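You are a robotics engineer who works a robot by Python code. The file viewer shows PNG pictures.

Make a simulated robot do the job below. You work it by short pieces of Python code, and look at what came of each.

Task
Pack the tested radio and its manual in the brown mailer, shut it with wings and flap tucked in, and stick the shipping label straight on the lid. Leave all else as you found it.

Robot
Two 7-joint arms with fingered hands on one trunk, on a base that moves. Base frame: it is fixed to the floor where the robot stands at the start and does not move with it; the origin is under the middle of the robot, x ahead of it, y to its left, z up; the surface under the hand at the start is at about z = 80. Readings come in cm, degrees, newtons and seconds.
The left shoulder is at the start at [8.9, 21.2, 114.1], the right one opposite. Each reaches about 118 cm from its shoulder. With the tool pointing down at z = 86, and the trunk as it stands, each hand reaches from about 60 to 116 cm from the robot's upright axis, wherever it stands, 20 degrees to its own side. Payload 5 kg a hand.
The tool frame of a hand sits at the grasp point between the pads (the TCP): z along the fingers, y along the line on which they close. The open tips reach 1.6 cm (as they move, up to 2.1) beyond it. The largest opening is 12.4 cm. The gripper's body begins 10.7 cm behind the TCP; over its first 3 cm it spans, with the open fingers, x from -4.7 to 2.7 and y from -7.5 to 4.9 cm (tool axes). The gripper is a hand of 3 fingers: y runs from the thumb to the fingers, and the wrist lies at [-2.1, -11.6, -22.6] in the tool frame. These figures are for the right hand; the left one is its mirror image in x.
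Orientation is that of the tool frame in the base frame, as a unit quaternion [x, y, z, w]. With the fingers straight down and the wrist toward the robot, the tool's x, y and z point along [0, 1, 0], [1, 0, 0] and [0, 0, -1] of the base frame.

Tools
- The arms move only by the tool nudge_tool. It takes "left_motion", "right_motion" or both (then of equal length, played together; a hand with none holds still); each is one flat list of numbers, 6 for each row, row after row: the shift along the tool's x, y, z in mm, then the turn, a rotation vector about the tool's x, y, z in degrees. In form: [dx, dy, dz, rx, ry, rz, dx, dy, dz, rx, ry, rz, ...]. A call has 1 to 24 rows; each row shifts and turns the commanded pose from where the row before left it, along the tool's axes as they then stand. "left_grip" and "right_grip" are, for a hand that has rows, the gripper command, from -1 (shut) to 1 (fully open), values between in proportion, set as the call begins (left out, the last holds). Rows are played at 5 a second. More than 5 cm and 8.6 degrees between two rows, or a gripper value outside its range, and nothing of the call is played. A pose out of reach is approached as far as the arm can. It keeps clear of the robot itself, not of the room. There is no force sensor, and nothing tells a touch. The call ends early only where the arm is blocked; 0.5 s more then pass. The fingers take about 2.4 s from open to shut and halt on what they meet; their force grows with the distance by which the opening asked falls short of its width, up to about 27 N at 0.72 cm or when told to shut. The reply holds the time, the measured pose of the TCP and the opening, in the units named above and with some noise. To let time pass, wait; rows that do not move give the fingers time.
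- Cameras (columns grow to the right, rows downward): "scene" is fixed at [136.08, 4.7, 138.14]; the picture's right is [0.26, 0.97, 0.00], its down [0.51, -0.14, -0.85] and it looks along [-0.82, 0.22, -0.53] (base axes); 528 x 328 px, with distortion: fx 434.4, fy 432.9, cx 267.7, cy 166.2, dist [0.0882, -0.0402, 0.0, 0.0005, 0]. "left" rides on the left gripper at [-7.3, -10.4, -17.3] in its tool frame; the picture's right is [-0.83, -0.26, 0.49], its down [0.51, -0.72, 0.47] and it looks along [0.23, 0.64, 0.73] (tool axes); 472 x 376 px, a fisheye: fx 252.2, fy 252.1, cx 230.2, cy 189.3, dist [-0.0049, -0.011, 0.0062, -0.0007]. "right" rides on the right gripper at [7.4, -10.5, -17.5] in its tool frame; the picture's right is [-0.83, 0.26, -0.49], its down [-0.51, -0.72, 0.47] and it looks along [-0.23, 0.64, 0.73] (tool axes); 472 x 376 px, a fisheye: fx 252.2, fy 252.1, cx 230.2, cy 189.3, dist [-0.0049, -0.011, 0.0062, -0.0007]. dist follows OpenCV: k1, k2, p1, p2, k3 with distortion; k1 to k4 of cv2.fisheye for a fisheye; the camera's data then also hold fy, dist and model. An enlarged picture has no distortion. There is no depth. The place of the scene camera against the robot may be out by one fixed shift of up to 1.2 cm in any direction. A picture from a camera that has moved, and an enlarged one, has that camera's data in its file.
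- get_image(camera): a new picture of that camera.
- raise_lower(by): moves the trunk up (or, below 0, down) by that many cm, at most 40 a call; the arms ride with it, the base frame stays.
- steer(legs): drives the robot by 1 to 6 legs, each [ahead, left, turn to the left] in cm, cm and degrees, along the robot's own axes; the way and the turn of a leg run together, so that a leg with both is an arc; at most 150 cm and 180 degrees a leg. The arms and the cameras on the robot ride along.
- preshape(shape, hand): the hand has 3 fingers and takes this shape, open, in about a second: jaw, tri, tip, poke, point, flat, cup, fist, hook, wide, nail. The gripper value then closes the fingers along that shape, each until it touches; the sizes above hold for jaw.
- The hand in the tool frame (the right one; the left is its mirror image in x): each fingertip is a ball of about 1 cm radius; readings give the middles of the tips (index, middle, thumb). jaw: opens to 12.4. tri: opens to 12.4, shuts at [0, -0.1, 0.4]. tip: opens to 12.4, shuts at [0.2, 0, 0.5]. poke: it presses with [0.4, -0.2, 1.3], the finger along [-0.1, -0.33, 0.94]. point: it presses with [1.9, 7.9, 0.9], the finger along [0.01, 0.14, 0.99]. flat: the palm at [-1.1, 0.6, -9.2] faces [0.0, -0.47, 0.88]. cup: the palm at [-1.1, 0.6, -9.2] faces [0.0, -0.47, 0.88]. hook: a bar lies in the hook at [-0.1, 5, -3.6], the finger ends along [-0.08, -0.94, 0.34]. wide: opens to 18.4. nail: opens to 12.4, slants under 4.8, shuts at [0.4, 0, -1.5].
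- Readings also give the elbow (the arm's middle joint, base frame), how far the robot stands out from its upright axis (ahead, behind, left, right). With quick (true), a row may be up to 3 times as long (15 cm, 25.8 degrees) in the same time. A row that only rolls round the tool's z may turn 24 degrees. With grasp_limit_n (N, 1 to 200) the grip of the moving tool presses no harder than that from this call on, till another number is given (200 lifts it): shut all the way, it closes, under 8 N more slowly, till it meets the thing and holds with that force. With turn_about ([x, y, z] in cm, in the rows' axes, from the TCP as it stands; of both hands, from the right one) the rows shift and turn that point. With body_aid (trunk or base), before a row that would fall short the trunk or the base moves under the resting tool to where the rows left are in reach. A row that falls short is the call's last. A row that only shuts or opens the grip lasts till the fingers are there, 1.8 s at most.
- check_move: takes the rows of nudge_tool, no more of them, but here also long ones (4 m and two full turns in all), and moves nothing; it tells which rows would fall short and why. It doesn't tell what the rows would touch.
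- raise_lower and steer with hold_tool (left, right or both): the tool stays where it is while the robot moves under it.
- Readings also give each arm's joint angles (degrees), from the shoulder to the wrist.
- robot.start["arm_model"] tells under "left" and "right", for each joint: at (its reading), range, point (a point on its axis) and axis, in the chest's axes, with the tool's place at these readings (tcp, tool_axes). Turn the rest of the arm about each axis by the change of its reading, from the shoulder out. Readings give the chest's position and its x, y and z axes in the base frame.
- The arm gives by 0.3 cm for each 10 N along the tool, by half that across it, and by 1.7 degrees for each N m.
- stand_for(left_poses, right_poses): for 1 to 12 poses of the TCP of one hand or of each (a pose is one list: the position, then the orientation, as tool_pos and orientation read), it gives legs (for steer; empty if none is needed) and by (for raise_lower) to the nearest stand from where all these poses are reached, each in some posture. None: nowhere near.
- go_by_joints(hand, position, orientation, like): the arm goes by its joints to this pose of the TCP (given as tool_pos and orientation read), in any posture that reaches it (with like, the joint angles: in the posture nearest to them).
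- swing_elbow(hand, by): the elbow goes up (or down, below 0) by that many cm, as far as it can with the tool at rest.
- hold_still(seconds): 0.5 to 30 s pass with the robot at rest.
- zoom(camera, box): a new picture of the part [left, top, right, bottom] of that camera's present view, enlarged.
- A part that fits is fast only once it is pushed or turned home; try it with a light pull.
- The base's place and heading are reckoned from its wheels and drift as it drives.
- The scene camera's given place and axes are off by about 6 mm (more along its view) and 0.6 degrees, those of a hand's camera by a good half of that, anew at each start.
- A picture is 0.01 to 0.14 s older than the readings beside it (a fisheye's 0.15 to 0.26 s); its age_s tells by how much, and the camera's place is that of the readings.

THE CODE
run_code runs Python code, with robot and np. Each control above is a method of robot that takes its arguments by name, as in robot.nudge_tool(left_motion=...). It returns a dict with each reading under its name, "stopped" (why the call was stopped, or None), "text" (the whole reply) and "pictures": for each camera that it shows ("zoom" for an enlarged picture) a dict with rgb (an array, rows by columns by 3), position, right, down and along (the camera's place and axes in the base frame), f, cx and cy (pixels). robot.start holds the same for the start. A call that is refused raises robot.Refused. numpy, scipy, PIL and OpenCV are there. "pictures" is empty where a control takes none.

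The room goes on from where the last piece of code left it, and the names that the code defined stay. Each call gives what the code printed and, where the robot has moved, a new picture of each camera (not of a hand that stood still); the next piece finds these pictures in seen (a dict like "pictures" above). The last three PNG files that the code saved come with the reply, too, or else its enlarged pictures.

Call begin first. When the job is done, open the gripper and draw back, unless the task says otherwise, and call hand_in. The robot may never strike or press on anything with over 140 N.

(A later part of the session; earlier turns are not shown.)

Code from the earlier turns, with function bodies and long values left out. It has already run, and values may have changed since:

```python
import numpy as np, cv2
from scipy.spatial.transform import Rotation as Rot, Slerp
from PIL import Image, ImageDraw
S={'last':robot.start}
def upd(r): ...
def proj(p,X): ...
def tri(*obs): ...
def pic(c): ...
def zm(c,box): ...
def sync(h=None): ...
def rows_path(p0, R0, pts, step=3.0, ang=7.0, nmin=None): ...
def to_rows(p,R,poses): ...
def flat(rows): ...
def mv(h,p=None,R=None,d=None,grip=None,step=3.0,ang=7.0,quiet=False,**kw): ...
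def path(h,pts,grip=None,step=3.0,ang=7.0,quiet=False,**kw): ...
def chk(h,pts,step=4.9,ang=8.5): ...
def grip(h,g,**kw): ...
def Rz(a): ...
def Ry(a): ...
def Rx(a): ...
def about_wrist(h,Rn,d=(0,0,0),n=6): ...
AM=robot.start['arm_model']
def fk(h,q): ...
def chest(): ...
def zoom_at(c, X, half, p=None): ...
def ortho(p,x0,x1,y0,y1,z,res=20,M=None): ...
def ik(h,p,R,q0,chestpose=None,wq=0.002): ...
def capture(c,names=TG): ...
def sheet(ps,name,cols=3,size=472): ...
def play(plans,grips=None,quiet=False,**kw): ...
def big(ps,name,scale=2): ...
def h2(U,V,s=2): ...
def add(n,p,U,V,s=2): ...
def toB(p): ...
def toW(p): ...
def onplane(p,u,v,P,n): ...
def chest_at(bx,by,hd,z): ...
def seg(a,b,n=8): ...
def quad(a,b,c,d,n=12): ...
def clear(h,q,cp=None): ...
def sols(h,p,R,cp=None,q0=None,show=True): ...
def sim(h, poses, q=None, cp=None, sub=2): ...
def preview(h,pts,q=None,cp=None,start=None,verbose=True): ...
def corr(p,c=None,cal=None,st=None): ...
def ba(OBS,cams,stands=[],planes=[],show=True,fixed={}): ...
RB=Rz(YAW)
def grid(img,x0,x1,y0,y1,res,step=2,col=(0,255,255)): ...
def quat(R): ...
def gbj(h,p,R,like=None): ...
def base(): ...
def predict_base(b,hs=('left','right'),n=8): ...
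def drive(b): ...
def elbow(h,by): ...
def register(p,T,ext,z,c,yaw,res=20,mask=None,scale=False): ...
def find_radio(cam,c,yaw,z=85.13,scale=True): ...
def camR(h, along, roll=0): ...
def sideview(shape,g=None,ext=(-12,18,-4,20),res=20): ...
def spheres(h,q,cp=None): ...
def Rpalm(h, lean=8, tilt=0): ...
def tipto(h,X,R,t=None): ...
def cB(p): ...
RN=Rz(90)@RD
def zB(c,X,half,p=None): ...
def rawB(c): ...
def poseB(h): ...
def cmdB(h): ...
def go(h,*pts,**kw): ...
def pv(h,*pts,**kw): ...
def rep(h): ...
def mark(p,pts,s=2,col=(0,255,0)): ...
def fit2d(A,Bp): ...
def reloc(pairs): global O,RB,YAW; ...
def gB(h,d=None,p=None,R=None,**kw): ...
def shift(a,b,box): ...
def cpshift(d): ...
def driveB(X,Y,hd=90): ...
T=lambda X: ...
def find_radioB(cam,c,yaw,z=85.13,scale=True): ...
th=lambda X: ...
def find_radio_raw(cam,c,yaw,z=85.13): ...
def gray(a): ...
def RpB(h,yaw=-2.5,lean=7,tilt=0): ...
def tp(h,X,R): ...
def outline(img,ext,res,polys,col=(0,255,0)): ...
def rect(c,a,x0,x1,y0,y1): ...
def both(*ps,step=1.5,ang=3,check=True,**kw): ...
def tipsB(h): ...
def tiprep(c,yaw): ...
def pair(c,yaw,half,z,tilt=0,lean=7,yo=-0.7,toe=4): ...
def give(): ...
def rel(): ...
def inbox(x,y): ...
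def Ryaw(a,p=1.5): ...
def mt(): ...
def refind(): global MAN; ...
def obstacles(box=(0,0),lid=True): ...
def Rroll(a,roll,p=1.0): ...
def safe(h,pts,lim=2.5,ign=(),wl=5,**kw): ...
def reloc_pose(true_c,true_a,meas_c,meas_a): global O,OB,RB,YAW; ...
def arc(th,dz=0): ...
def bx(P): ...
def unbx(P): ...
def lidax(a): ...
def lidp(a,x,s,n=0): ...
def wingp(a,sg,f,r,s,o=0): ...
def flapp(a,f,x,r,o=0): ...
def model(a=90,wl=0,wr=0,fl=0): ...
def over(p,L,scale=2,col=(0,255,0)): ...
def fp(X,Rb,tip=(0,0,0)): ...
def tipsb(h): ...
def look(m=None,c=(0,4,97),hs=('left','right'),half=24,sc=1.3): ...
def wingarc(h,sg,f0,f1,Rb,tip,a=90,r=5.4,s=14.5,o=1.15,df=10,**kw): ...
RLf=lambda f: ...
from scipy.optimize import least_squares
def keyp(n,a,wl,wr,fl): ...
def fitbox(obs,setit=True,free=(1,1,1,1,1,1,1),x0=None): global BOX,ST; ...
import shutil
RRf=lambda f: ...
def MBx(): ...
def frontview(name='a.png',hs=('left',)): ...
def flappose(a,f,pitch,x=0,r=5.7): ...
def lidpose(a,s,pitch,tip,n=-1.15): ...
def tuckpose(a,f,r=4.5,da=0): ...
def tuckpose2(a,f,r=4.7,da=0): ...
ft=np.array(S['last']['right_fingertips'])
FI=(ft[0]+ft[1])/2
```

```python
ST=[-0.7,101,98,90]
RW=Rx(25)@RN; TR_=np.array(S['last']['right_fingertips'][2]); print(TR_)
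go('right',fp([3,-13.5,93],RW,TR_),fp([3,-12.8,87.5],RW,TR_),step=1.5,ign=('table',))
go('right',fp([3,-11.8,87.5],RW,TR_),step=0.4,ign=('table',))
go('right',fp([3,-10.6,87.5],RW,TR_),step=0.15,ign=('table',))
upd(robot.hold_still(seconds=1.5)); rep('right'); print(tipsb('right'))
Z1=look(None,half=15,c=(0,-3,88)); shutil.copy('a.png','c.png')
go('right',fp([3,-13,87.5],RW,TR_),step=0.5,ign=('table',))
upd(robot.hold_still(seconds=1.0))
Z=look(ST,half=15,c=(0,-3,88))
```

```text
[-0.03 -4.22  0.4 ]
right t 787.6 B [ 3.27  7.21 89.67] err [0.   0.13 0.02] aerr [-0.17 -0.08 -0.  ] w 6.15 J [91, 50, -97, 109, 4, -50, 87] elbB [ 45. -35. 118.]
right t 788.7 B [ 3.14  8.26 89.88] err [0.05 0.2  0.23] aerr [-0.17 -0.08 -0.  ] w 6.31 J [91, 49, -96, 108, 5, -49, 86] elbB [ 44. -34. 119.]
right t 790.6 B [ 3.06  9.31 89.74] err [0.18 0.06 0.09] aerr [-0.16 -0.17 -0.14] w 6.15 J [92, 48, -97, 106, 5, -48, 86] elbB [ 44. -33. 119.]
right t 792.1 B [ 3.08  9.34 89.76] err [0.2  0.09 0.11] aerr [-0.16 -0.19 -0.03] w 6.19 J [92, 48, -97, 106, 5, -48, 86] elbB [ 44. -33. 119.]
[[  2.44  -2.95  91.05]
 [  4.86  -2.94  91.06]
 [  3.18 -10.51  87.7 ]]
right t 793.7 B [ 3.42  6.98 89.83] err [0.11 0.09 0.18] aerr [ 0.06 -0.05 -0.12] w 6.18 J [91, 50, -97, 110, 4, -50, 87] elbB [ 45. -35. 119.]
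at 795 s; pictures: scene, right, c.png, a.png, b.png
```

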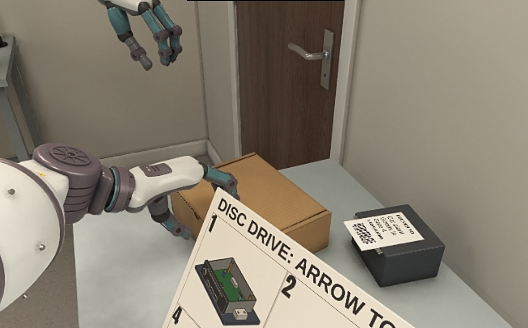

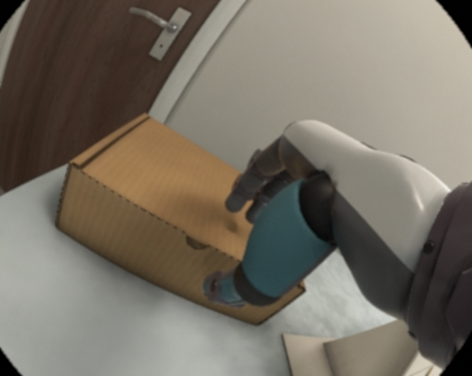

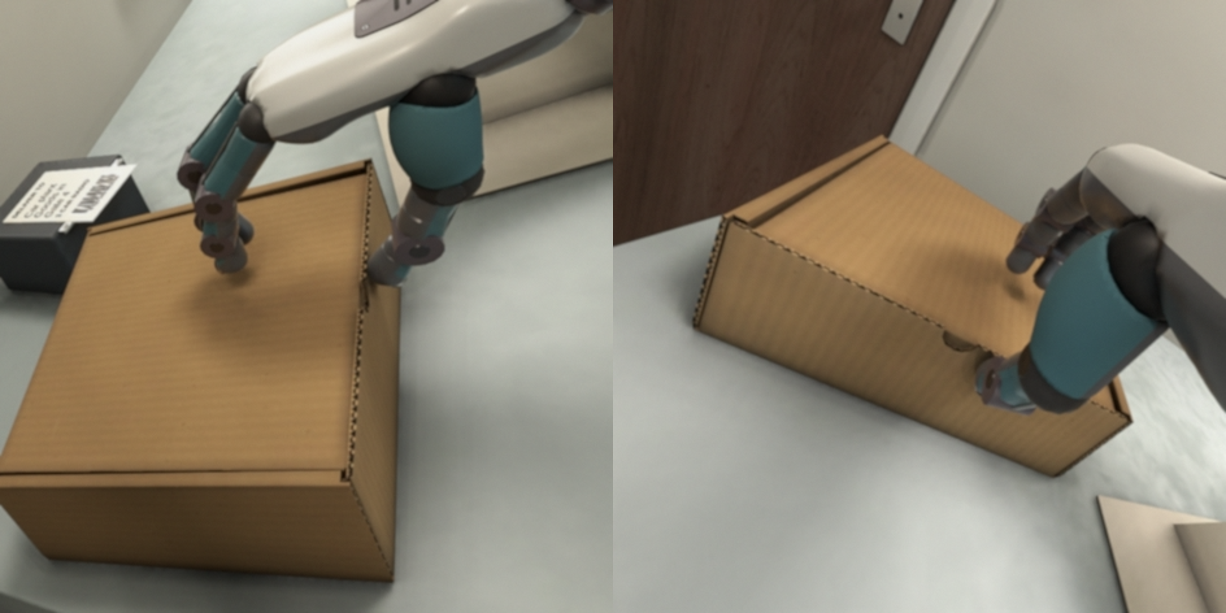

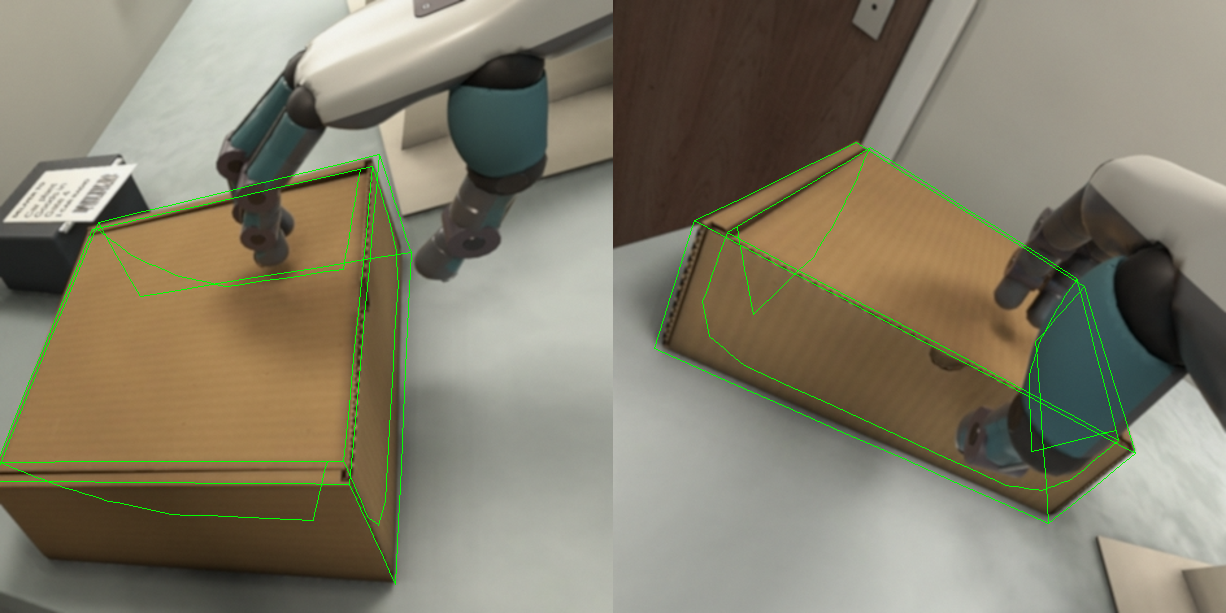

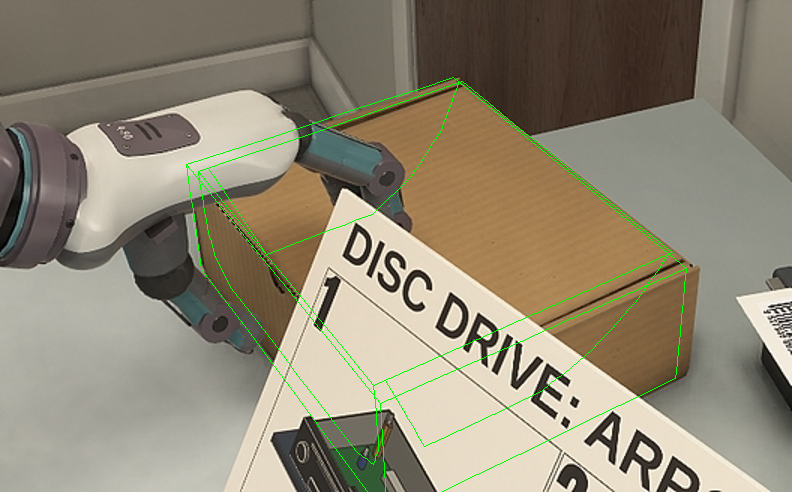

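```python
go('right',fp([3,-14,98],RW,TR_),(np.array([14,2,118.]),Rz(10)@Rx(5)@RN),step=2.5,ign=('table',))
BOX=(bx([0,0.3,0]),11.2)
r=grip('left',1.0); FL_=np.mean(np.array(r['left_fingertips'][:2]),0); print(FL_)
RP=Rx(-14)@RN
c=bx([4,10,0])+np.array([0,2.3,0])
def lp(X,R=RP,tip=None): return (np.array(X,float)-R@(FL_ if tip is None else tip),R)
pv('left',lp([-14,22,104]),lp([c[0],c[1],98]),lp([c[0],c[1],87]),lp([c[0]-2.4,c[1]-16.5,87]))
go('left',lp([-14,22,104]),lp([c[0],c[1],98]),step=2.5)
go('left',lp([c[0],c[1],87.0]),step=1.2)
print(tipsb('left'))
Z=look(ST,half=20,c=(0,2,88))
```

```text
right t 797.9 B [ 13.99   2.07 118.12] err [-0.01  0.07  0.12] aerr [ 0.45  0.01 -0.29] w 6.17 J [122, 62, -93, 114, 68, -64, 48] elbB [ 51. -41. 136.]
left width 12.27 [[-0.93, 7.14, 0.32], [1.67, 7.08, 0.5], [0.01, -7.33, 0.16]]
[0.37 7.11 0.41]
end q [ 115.   13. -117.   84.   72.  -58.   81.] elb [ 38. -22. 132.] maxerr 0.02 {'sign': (9.0, 'cam'), 'handle': (36.2, 'hand'), 'sill': (59.7, 'cam'), 'fixture': (60.3, 'cam'), 'wall': (21.9, 'hand'), 'table': (15.6, 'hand')}
left t 804.1 B [  1.05  21.96 100.09] err [ 0.04  0.03 -0.03] aerr [-0.04  0.11 -0.3 ] w 12.27 J [114, 0, -107, 46, 86, -64, 49] elbB [-29. -18. 132.]
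left t 807.1 B [ 0.95 21.99 89.19] err [-0.07  0.05  0.07] aerr [ 0.07  0.1  -0.3 ] w 12.27 J [106, -2, -108, 40, 83, -58, 48] elbB [-27. -18. 125.]
[[ 5.7  12.11 87.16]
 [ 3.13 12.53 87.  ]
 [ 2.05 -1.34 90.74]]
at 807 s; pictures: scene, right, left, a.png, b.png
```

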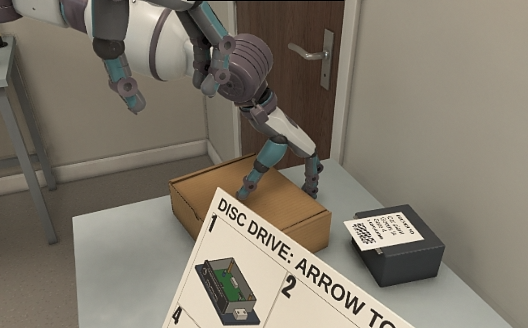

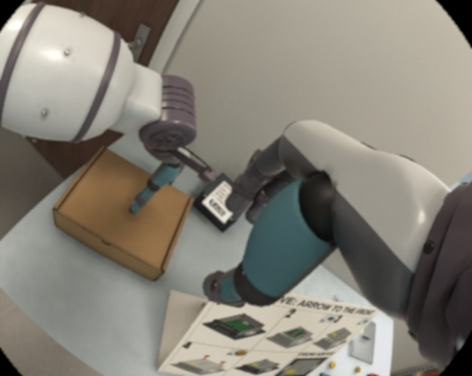

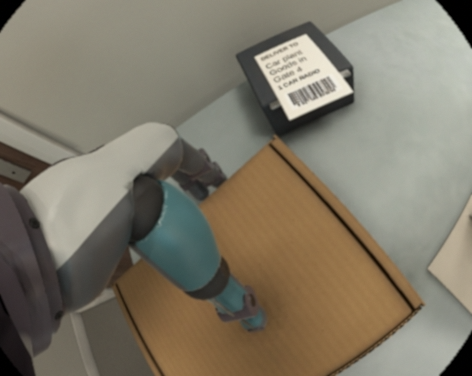

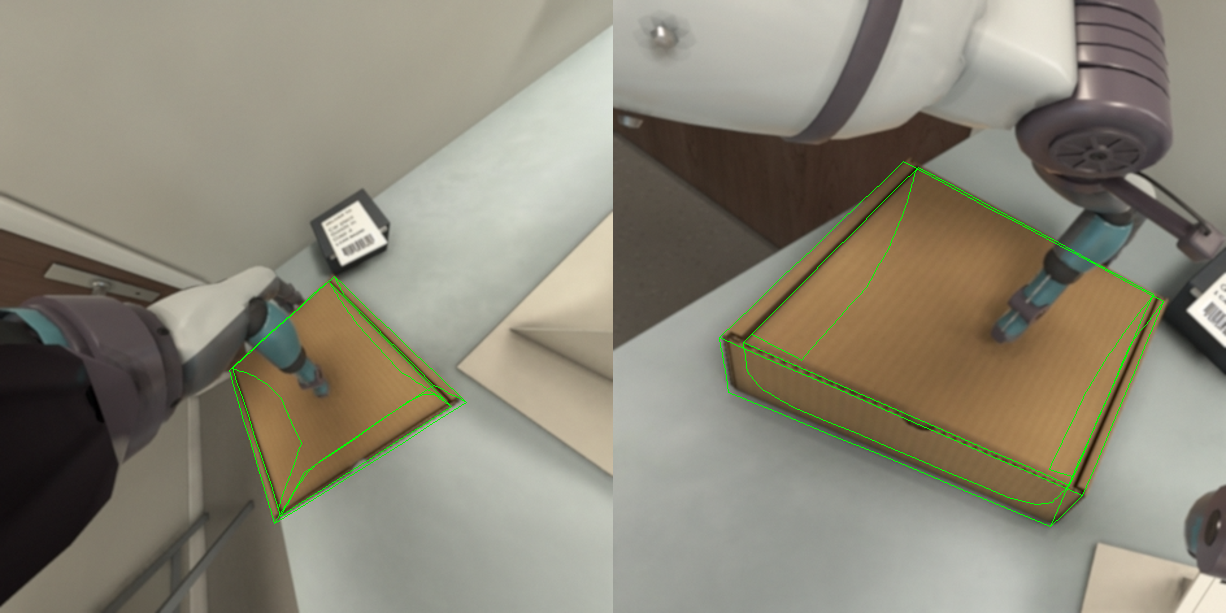

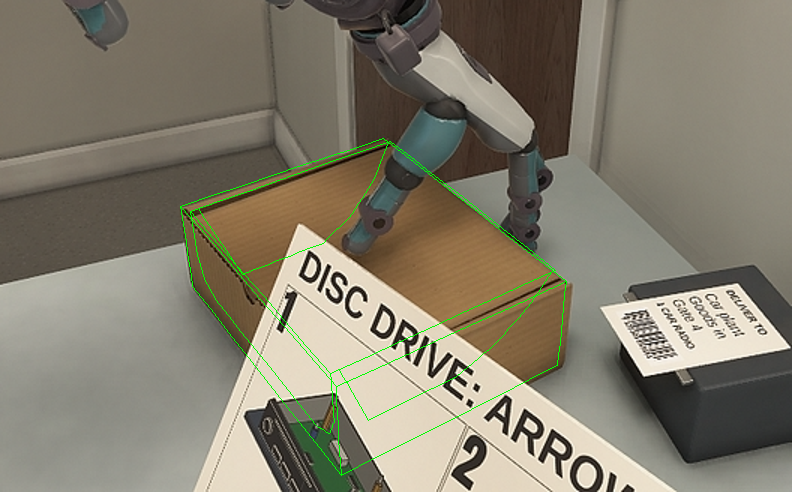

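```python
go('right',(np.array([20,0,122.]),Rz(15)@Rx(8)@RN),step=2.5)
gB('left',d=[-1.1,-8.0,0],step=0.6)
zr=zB('right',[-2,8,88],22); zl=zB('left',[-2,8,88],20)
ims=[grid(ortho(z,-22,26,-14,30,88.7,18),-22,26,-14,30,18) for z in (zl,zr)]
big(ims,'a.png',1)
```

```text
right t 808.3 B [ 19.92   0.12 122.09] err [-0.08  0.12  0.09] aerr [ 0.07  0.09 -0.13] w 6.17 J [125, 70, -91, 114, 76, -60, 34] elbB [ 54. -47. 135.]
left t 811.5 B [-0.07 13.95 89.05] err [ 0.01  0.01 -0.07] aerr [ 0.41  0.09 -0.18] w 12.18 J [109, 8, -110, 66, 74, -60, 66] elbB [-35. -18. 128.]
at 811 s; pictures: scene, right, left, a.png
```

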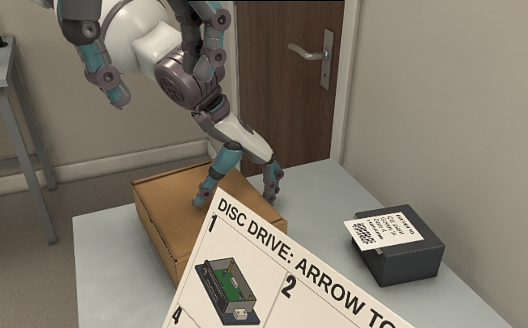

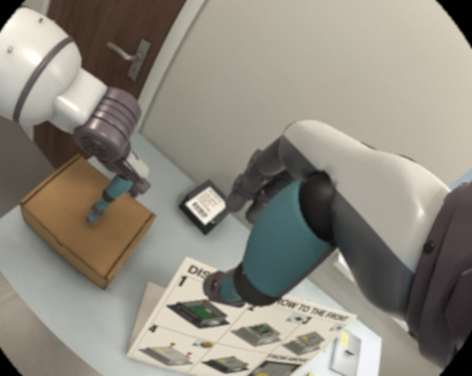

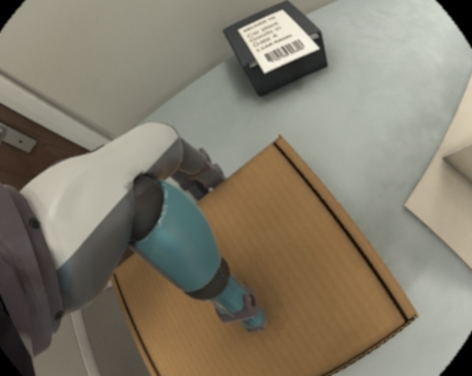

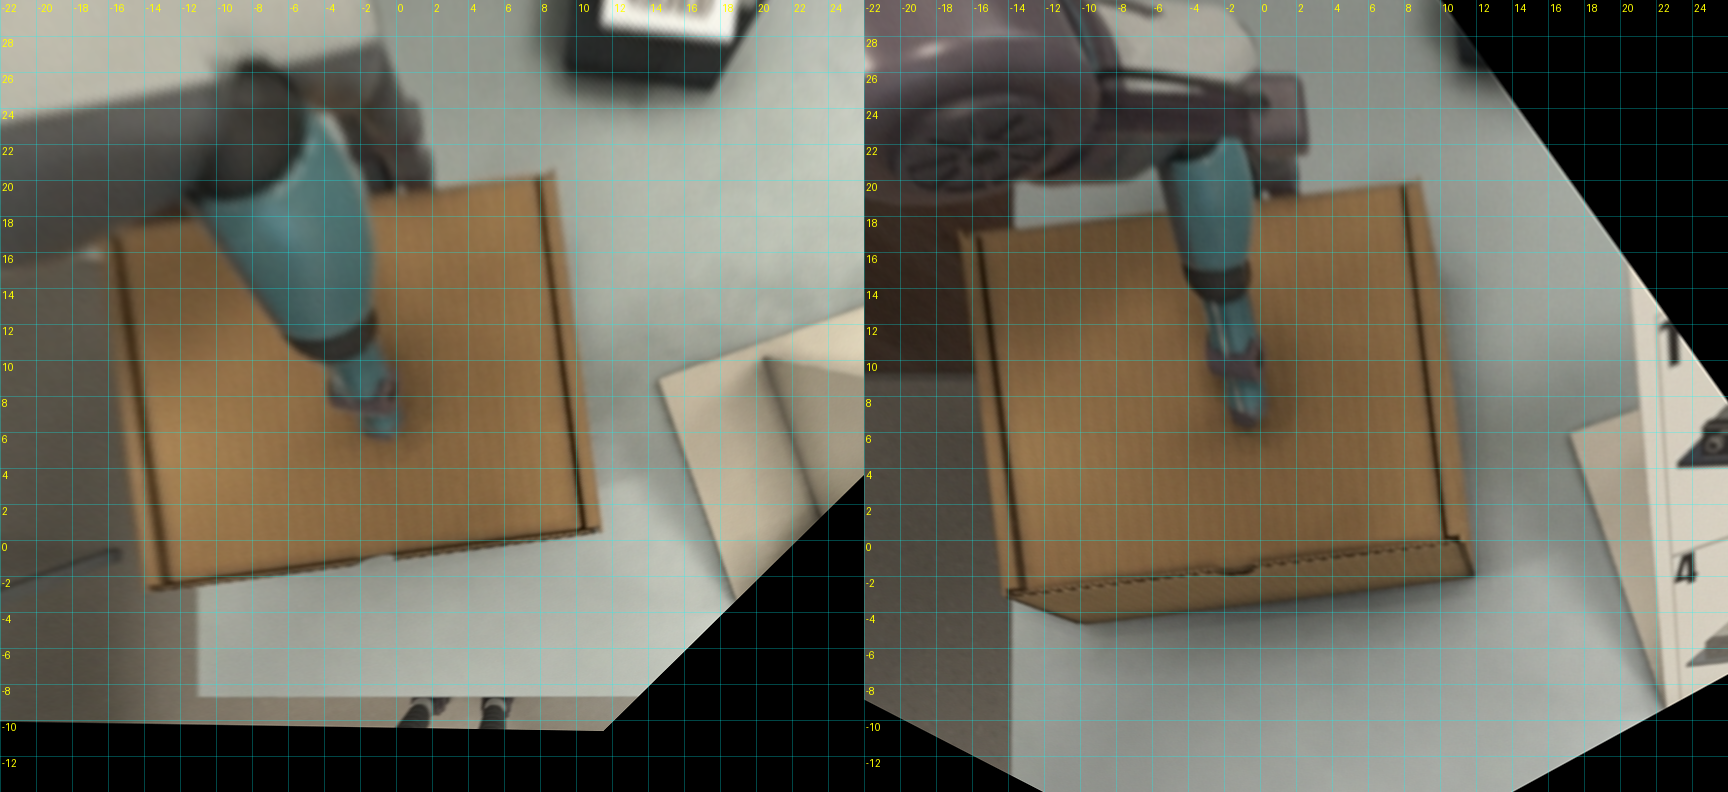

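```python
gB('left',d=[-0.7,-9.0,0],step=0.6)
gB('left',d=[0,1.5,0],step=0.6,quiet=True)
gB('left',d=[0,0,10],step=2,quiet=True)
go('left',(np.array([-12,8,112.]),RN),step=2.5)
zr=zB('right',[-2,0,88],22); zl=zB('left',[-2,0,88],20)
ims=[grid(ortho(z,-20,16,-16,14,88.6,25),-20,16,-16,14,25) for z in (zl,zr)]
big(ims,'a.png',1)
zs=zB('scene',[16,35,86],9); zl2=zB('left',[16,35,86],9); zr2=zB('right',[16,35,86],9)
big([zs],'b.png',2.2); big([zl2,zr2],'c.png',1.6)
```

```text
left t 815.2 B [-0.67  4.95 89.11] err [ 0.11  0.02 -0.01] aerr [ 0.29 -0.03 -0.28] w 12.15 J [112, 14, -112, 85, 68, -62, 80] elbB [-40. -18. 129.]
left t 819.7 B [-12.03   7.81 111.79] err [-0.03 -0.19 -0.21] aerr [ 0.23 -0.02 -0.23] w 12.3 J [129, 30, -109, 100, 67, -66, 79] elbB [-53. -24. 142.]
at 820 s; pictures: scene, left, a.png, b.png, c.png
```

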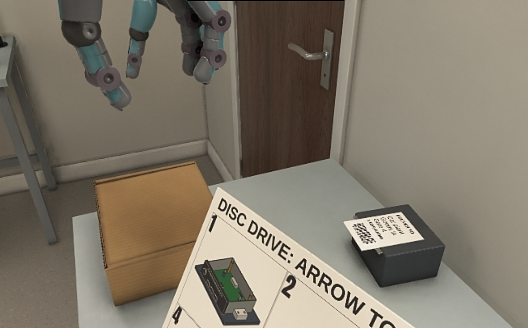

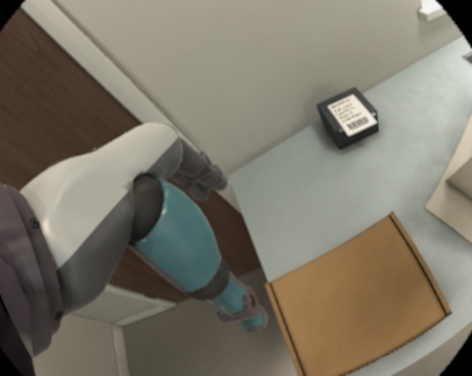

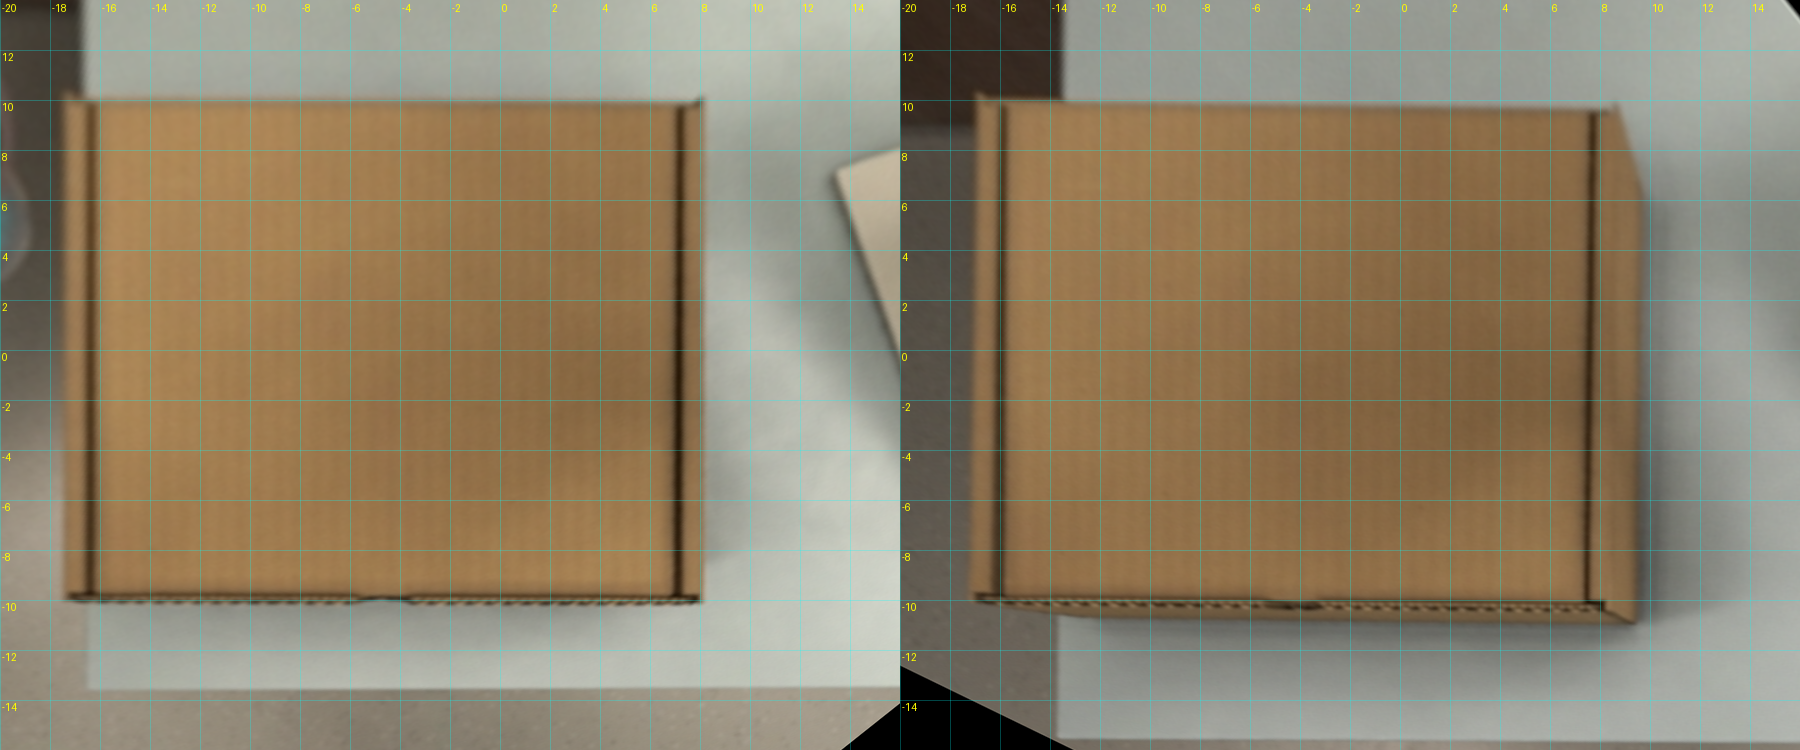

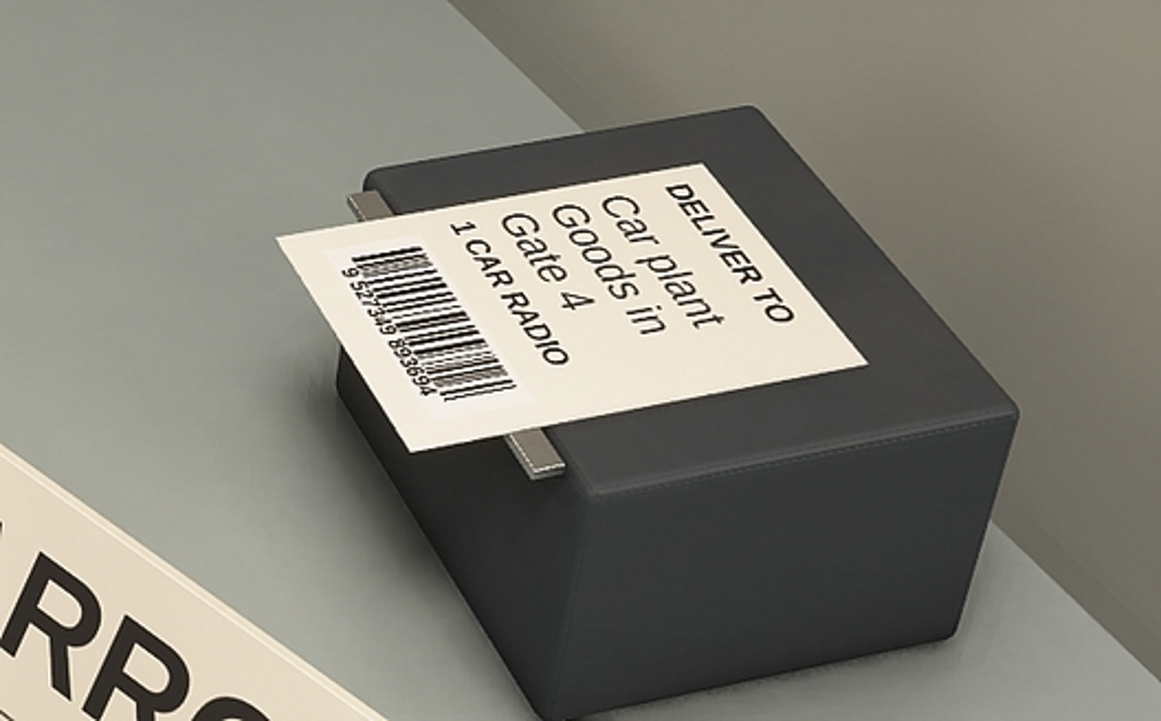

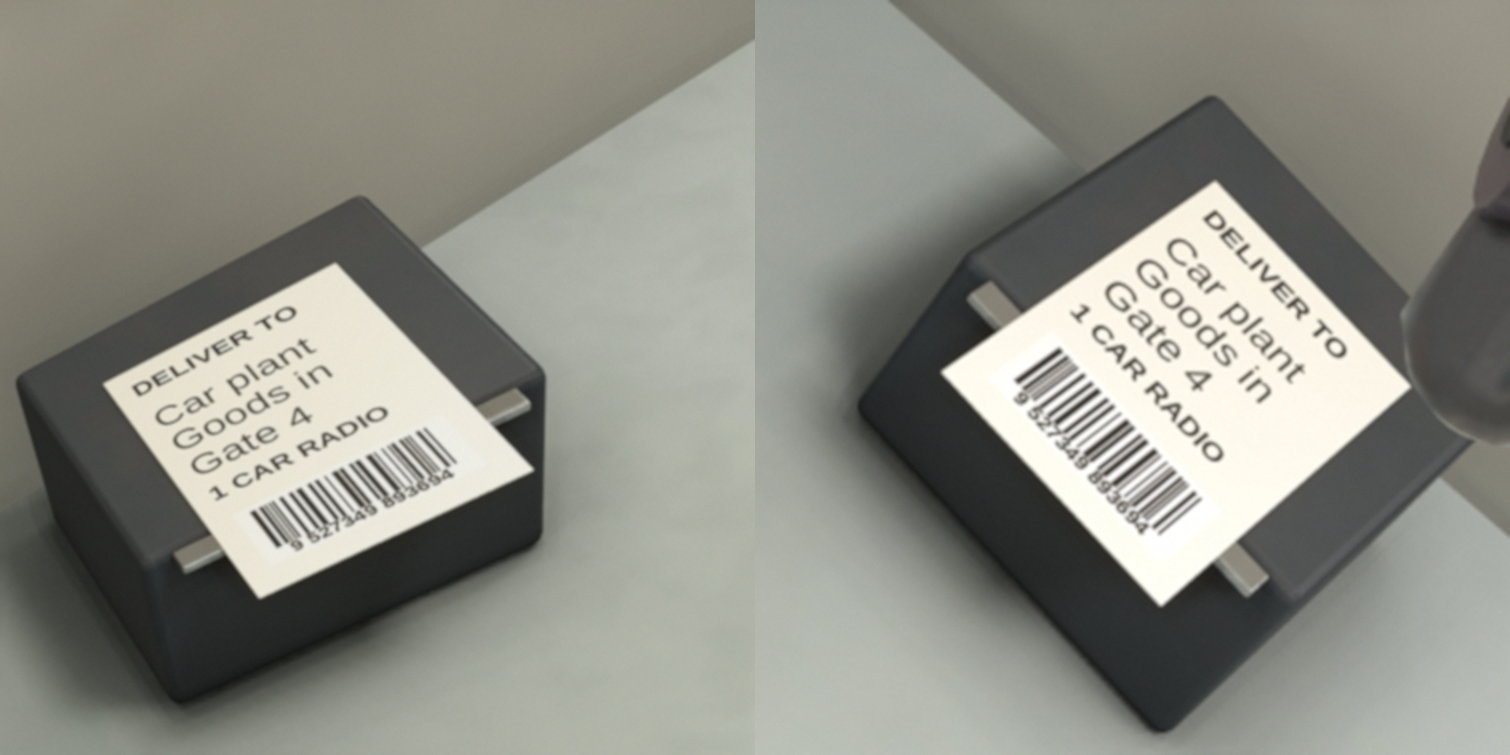

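```python
BOX=(np.array([-4.55,-0.05,0]),-0.5)
def t3(*obs): return tri(*[(p,(u+0.5)/s-0.5,(v+0.5)/s-0.5) for p,s,(u,v) in obs])
P={'NF':((260,599),(186,372),(276,238)),'FF':((533,469),(406,606),(411,452)),'FB':((335,263),(656,386),(868,364)),'NB':((103,385),(460,180),(702,163)),
   'barL':((182,569),(212,294),(348,196)),'barR':((530,402),(494,592),(531,473))}
LC={}
for k,(a,b,c) in P.items():
    x=t3((zl2,1.6,a),(zr2,1.6,b),(zs,2.2,c)); y=t3((zl2,1.6,a),(zr2,1.6,b)); print(k,x,y); LC[k]=x
for j in robot.start['arm_model']['left']['joints'] if 'joints' in robot.start['arm_model']['left'] else []: print(j.get('range'))
```

```text
NF (array([11.6 , 29.78, 87.05]), array([0.21, 0.37, 0.32])) (array([11.82, 30.59, 85.82]), array([0.03, 0.03]))
FF (array([19.09, 28.75, 87.02]), array([0.2 , 0.39, 0.28])) (array([19.47, 29.52, 85.86]), array([0.08, 0.08]))
FB (array([20.7 , 40.04, 86.92]), array([0.23, 0.44, 0.36])) (array([21.17, 41.19, 85.57]), array([0.09, 0.09]))
NB (array([13.19, 41.09, 86.95]), array([0.25, 0.43, 0.38])) (array([13.48, 42.33, 85.52]), array([0.05, 0.05]))
barL (array([10.72, 32.38, 86.87]), array([0.19, 0.39, 0.31])) (array([10.92, 33.25, 85.65]), array([0.09, 0.09]))
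barR (array([20.57, 30.93, 86.91]), array([0.19, 0.38, 0.26])) (array([20.97, 31.71, 85.79]), array([0.1, 0.1]))
at 820 s; pictures: none, as the robot has not moved
```

```python
print(AM['left']['range'])
RUP=np.array([[1,0,0],[0,0,1],[0,-1,0]],float)
OB=obstacles(BOX[0][:2],lid=False)
def boxobs():
    return np.concatenate([quad(*[toW(bx(p)) for p in [(-12.8,-10,88.7),(12.8,-10,88.7),(12.8,10,88.7),(-12.8,10,88.7)]],14)])
OB['box']=boxobs()
def solsall(h,p,R,n=60,seed=0,cp=None):
    rng=np.random.default_rng(seed); c,C=cp or chest(); pl=C.T@(toW(p)-c); Rl=C.T@RB@R; rg=np.array(AM[h]['range']); out=[]
    for j3 in range(-130,1,20):
        idx=[0,1,3,4,5,6]; seen_=[]
        def f(x):
            q=np.r_[x[:2],j3,x[2:]]; a,A,_,_=fk(h,q); return np.r_[a-pl,np.degrees(Rot.from_matrix(A@Rl.T).as_rotvec())*0.5]
        for k in range(6):
            x0=np.r_[100,20,70,rng.uniform(rg[4:,0]*0.8,rg[4:,1]*0.8)]
            s=least_squares(f,np.clip(x0,rg[idx,0]+1,rg[idx,1]-1),bounds=(rg[idx,0],rg[idx,1]),max_nfev=40)
            if np.linalg.norm(s.fun)<0.2 and not any(np.abs(s.x-y).max()<3 for y in seen_):
                seen_.append(s.x); q=np.r_[s.x[:2],j3,s.x[2:]]; cl,P=clear(h,q,cp); out.append(q)
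                print(q.round(0),'elbB',toB(P[3]).round(0),{k:v for k,v in cl.items() if v[0]<12})
    return out
for psi,tilt in [(-20,0),(-20,15),(-35,0)]:
    print(psi,tilt); solsall('left',[15.3,29.5,87],Rz(psi)@Rx(-tilt)@RUP)
print('base',S['last'].get('chest position'),[k for k in S['last'].keys()])
```

```text
[[-66.0, 170.0], [-23.0, 147.0], [-147.0, 147.0], [2.0, 144.0], [-164.0, 164.0], [-115.0, 115.0], [-172.0, 172.0]]
-20 0
[  99.  -15. -130.   34.   52.  -24. -101.] elbB [-17. -22. 119.] {'sign': (6.8, 'fore'), 'box': (2.8, 'hand'), 'table': (2.1, 'hand')}
[  99.  -15. -130.   34. -128.   24.   79.] elbB [-17. -22. 119.] {'sign': (6.8, 'fore'), 'box': (2.8, 'hand'), 'table': (2.1, 'hand')}
[  93.  -12. -110.   34.   40.  -28. -112.] elbB [-19. -22. 116.] {'sign': (6.8, 'fore'), 'box': (2.8, 'hand'), 'table': (2.1, 'hand')}
[  93.  -12. -110.   34. -140.   28.   68.] elbB [-19. -22. 116.] {'sign': (6.8, 'fore'), 'box': (2.8, 'hand'), 'table': (2.1, 'hand')}
[  87.  -11.  -90.   34. -152.   32.   57.] elbB [-19. -23. 112.] {'sign': (6.8, 'fore'), 'box': (2.8, 'hand'), 'table': (2.1, 'hand')}
[  87.  -11.  -90.   34.   28.  -32. -123.] elbB [-19. -23. 112.] {'sign': (6.8, 'fore'), 'box': (2.8, 'hand'), 'table': (2.1, 'hand')}
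[  81.  -12.  -70.   34.   17.  -35. -134.] elbB [-19. -25. 109.] {'sign': (6.8, 'fore'), 'box': (2.8, 'hand'), 'table': (2.1, 'hand')}
[  81.  -12.  -70.   34. -163.   35.   46.] elbB [-19. -25. 109.] {'sign': (6.8, 'fore'), 'box': (2.8, 'hand'), 'table': (2.1, 'hand')}
[  71.  -20.  -30.   34.   -7.  -36. -157.] elbB [-14. -29. 105.] {'sign': (6.8, 'fore'), 'box': (2.7, 'fore'), 'table': (2.1, 'hand')}
-20 15
[  99.  -21. -130.   20.  100.  -33. -147.] elbB [-13. -23. 119.] {'sign': (4.4, 'fore'), 'box': (6.4, 'hand'), 'table': (5.0, 'hand')}
[  99.  -21. -130.   20.  -80.   33.   33.] elbB [-13. -23. 119.] {'sign': (4.4, 'fore'), 'box': (6.4, 'hand'), 'table': (5.0, 'hand')}
[  95.  -19. -110.   20.   79.  -37. -147.] elbB [-13. -23. 118.] {'sign': (4.5, 'fore'), 'box': (6.4, 'hand'), 'table': (5.0, 'hand')}
[  95.  -19. -110.   20. -101.   37.   33.] elbB [-13. -23. 118.] {'sign': (4.5, 'fore'), 'box': (6.4, 'hand'), 'table': (5.0, 'hand')}
[  92.  -18.  -90.   20. -121.   40.   30.] elbB [-14. -24. 116.] {'sign': (4.5, 'fore'), 'box': (6.4, 'hand'), 'table': (5.0, 'hand')}
[  92.  -18.  -90.   20.   59.  -40. -150.] elbB [-14. -24. 116.] {'sign': (4.5, 'fore'), 'box': (6.4, 'hand'), 'table': (5.0, 'hand')}
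[  88.  -19.  -70.   20.   41.  -43. -153.] elbB [-13. -24. 115.] {'sign': (4.5, 'fore'), 'box': (6.4, 'hand'), 'table': (5.0, 'hand')}
[  88.  -19.  -70.   20. -139.   43.   27.] elbB [-13. -24. 115.] {'sign': (4.5, 'fore'), 'box': (6.4, 'hand'), 'table': (5.0, 'hand')}
[  85.  -21.  -50.   20. -157.   45.   22.] elbB [-13. -25. 113.] {'sign': (4.4, 'fore'), 'box': (6.4, 'hand'), 'table': (5.0, 'hand')}
[  82.  -23.  -30.   21.    6.  -47. -163.] elbB [-12. -26. 112.] {'sign': (4.3, 'fore'), 'box': (6.4, 'hand'), 'table': (5.0, 'hand')}
-35 0
[ 100.  -10. -130.   37.   69.  -10. -128.] elbB [-21. -20. 120.] {'sign': (11.9, 'fore'), 'box': (3.6, 'hand'), 'table': (2.1, 'hand')}
[ 100.  -10. -130.   37. -111.   10.   52.] elbB [-21. -20. 120.] {'sign': (11.9, 'fore'), 'box': (3.6, 'hand'), 'table': (2.1, 'hand')}
[  94.   -7. -110.   37.   61.  -17. -141.] elbB [-23. -21. 116.] {'box': (3.6, 'hand'), 'table': (2.1, 'hand')}
[  94.   -7. -110.   37. -119.   17.   39.] elbB [-23. -21. 116.] {'box': (3.6, 'hand'), 'table': (2.1, 'hand')}
[  88.   -6.  -90.   37. -128.   23.   27.] elbB [-24. -22. 112.] {'box': (3.6, 'hand'), 'table': (2.1, 'hand')}
[  88.   -6.  -90.   37.   52.  -23. -153.] elbB [-24. -22. 112.] {'box': (3.6, 'hand'), 'table': (2.1, 'hand')}
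[  81.   -7.  -70.   37.   41.  -28. -164.] elbB [-23. -24. 108.] {'box': (3.6, 'hand'), 'table': (2.1, 'hand')}
[  81.   -7.  -70.   37. -139.   28.   16.] elbB [-23. -24. 108.] {'box': (3.6, 'hand'), 'table': (2.1, 'hand')}
[  75.  -10.  -50.   37. -149.   32.    4.] elbB [-21. -26. 105.] {'box': (3.0, 'fore'), 'table': (2.1, 'hand')}
[  71.  -16.  -30.   37. -160.   35.   -8.] elbB [-18. -29. 104.] {'box': (2.5, 'fore'), 'table': (2.1, 'hand')}
[ 71. -16. -30.  37.  20. -35. 172.] elbB [-18. -28. 104.] {'box': (2.5, 'fore'), 'table': (2.1, 'hand')}
[ 69. -22. -10.  37.   9. -37. 161.] elbB [-14. -30. 103.] {'sign': (11.5, 'fore'), 'box': (2.4, 'fore'), 'table': (2.1, 'hand')}
base [73.51, -66.57, 131.12] ['stopped', 'text', 'time', 'left_tool_pos', 'left_orientation', 'left_gripper_width', 'left_shape', 'left_fingertips', 'left_joint angles', 'left_elbow', 'right_tool_pos', 'right_orientation', 'right_gripper_width', 'right_shape', 'right_fingertips', 'right_joint angles', 'right_elbow', "left joints allow a turn about the tool's z of", 'trunk travel left (down, up)', 'robot x, y, heading', 'stands out', 'chest position', 'chest axes', 'pictures']
at 820 s; pictures: none, as the robot has not moved
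```

```python
go('right',(np.array([24,-6,124.]),Rz(15)@Rx(10)@RN),step=2.5)
RG=Rz(-25)@Rx(-10)@RUP
qs=solsall('left',[-2,14,104],RG)
print(S['last']['stands out'],S['last']['robot x, y, heading'])
def fkB(h,q):
    c,C=chest(); p,R,_,_=fk(h,q); return toB(C@p+c),RB.T@C@R
print(fkB('left',S['last']['left_joint angles']),poseB('left'))
```

```text
right t 820.9 B [ 23.92  -5.68 124.14] err [-0.08  0.32  0.14] aerr [ 0.07  0.14 -0.07] w 6.17 J [124, 79, -87, 121, 78, -61, 31] elbB [ 56. -54. 134.]
[ 130.   15. -130.   98.   51.  -36.  -92.] elbB [-42. -21. 144.] {}
[ 130.   15. -130.   98. -129.   36.   88.] elbB [-42. -21. 144.] {}
[ 116.   23. -110.   98.   49.  -49. -109.] elbB [-48. -20. 133.] {}
[ 116.   23. -110.   98. -131.   49.   71.] elbB [-48. -20. 133.] {}
[ 100.   26.  -90.   98. -136.   60.   59.] elbB [-50. -22. 122.] {}
[ 100.   26.  -90.   98.   44.  -60. -121.] elbB [-50. -22. 122.] {}
[  85.   23.  -70.   98.   37.  -70. -134.] elbB [-48. -24. 112.] {}
[  85.   23.  -70.   98. -143.   70.   46.] elbB [-48. -24. 112.] {}
[  70.   15.  -50.   98. -152.   80.   31.] elbB [-42. -28. 102.] {}
[  58.    1.  -30.   98.   13.  -87. -168.] elbB [-31. -34.  94.] {'table': (5.0, 'elb')}
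[ 50. -20. -10.  98.  -5. -89. 168.] elbB [-15. -41.  93.] {'table': (4.2, 'elb')}
[88.3, 26.0, 50.5, 75.7] [74.06, -69.65, 98.5]
(array([-12.02,   7.83, 111.79]), array([[-1.,  0.,  0.],
       [ 0.,  1.,  0.],
       [-0.,  0., -1.]])) (array([-12.05,   7.8 , 111.81]), array([[-1.,  0.,  0.],
       [ 0.,  1.,  0.],
       [-0.,  0., -1.]]))
at 821 s; pictures: scene, right
```

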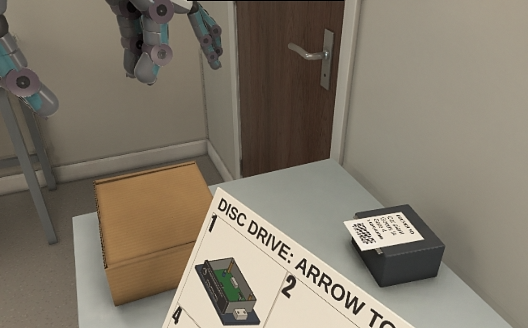

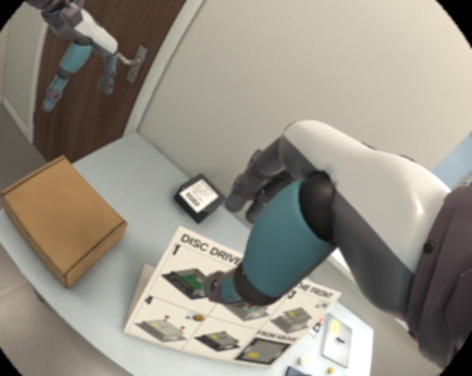

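```python
q0=np.array(S['last']['left_joint angles'],float)
q1=[q for q in qs if abs(q[2]+110)<1 and q[5]<0][0]
ps=[]; 
for t in np.linspace(0,1,41)[1:]:
    q=q0+(q1-q0)*t; p,R=fkB('left',q); ps.append((toW(p),RB@R))
    if round(t*40)%5==0: print(round(t,2),p.round(0),'cam',(p+R@[-7.3,-10.4,-17.3]).round(0),{k:v for k,v in clear('left',q)[0].items() if v[0]<15})
print(max(np.linalg.norm(ps[i+1][0]-ps[i][0]) for i in range(39)))
r=play({'left':ps},{'left':-0.3})
```

```text
0.12 [-13.   8. 110.] cam [ -6.  -6. 125.] {}
0.25 [-13.   8. 108.] cam [ -8.  -8. 122.] {}
0.38 [-13.  10. 107.] cam [-11.  -8. 119.] {}
0.5 [-13.  11. 106.] cam [-14.  -7. 117.] {}
0.62 [-11.  13. 106.] cam [-17.  -5. 116.] {}
0.75 [ -9.  14. 105.] cam [-18.  -2. 116.] {}
0.88 [ -6.  14. 105.] cam [-17.   1. 116.] {'box': (14.4, 'hand')}
1.0 [ -2.  14. 104.] cam [-15.   3. 117.] {'box': (13.0, 'hand')}
0.7712699368804851
left t 829.8 B [ -2.09  13.83 103.95] err [-0.08 -0.18 -0.05] aerr [0.12 0.1  0.03] w 4.37 J [129, 17, -127, 99, 51, -38, -95] elbB [-43. -20. 142.]
at 830 s; pictures: scene, left
```

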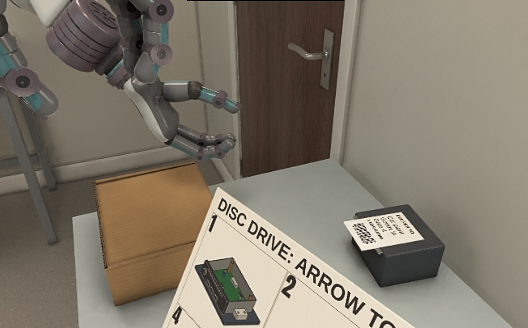

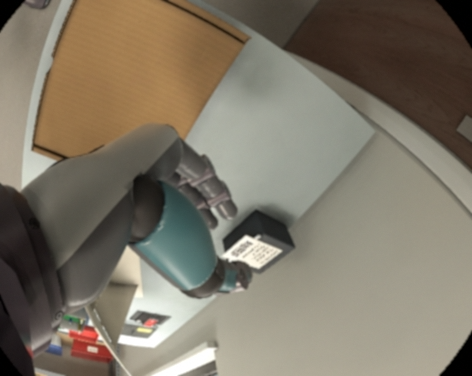

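```python
def rotim(p): return np.array(p['rgb'])[::-1,::-1]
def mark(p,pts,scale,r=1.0,col=(0,255,0)):
    im=Image.fromarray(np.array(p['rgb'],np.uint8)); im=im.resize((int(im.width*scale),int(im.height*scale)),Image.BICUBIC); D=ImageDraw.Draw(im)
    for X in pts:
        u,v=(proj(p,X)[0]+0.5)*scale-0.5; rr=r*p['f']/((np.array(X)-p['position'])@p['along'])*scale
        D.ellipse([u-rr,v-rr,u+rr,v+rr],outline=col)
    return np.array(im)
pv('left',(np.array([13.5,25.5,94]),RG),(np.array([13.8,26.0,87.3]),RG),(np.array([15.4,30,87.1]),RG))
go('left',(np.array([8,21,97.]),RG),step=2)
zA=zB('left',[15.5,32,87],8)
go('left',(np.array([13.5,25.5,91.]),RG),step=1.5)
zBb=zB('left',[15.5,32,87],8); zs=zB('scene',[15,31,88],8)
big([mark(zA,[LC[k][0] for k in LC],1.9,0.1),mark(zBb,[LC[k][0] for k in LC],1.9,0.1)],'a.png',1)
big([mark(zs,list(tipsB('left')),2.5)],'b.png',1); print(tipsB('left'))
```

```text
end q [  99.  -16. -123.   28.   85.  -27. -143.] elb [ 61. -22. 119.] maxerr 0.02 {'sign': (6.8, 'fore'), 'handle': (45.7, 'cam'), 'sill': (53.6, 'hand'), 'fixture': (53.9, 'hand'), 'box': (2.9, 'hand'), 'wall': (27.5, 'hand'), 'table': (4.1, 'hand')}
left t 832.0 B [ 7.98 20.88 96.8 ] err [-0.02 -0.12 -0.2 ] aerr [ 0.25 -0.02  0.12] w 4.37 J [113, 6, -117, 75, 54, -40, -109] elbB [-34. -17. 130.]
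  near {'box': (6.0, 'hand')}
left t 833.9 B [13.64 25.44 90.99] err [ 0.14 -0.06 -0.01] aerr [0.12 0.1  0.03] w 4.37 J [102, -3, -110, 54, 56, -37, -123] elbB [-26. -19. 122.]
  near {'sign': (6.7, 'fore'), 'box': (3.2, 'hand'), 'table': (7.9, 'hand')}
[[12.89 25.72 87.9 ]
 [14.98 24.81 87.83]
 [14.04 26.17 94.15]]
at 834 s; pictures: scene, left, a.png, b.png
```

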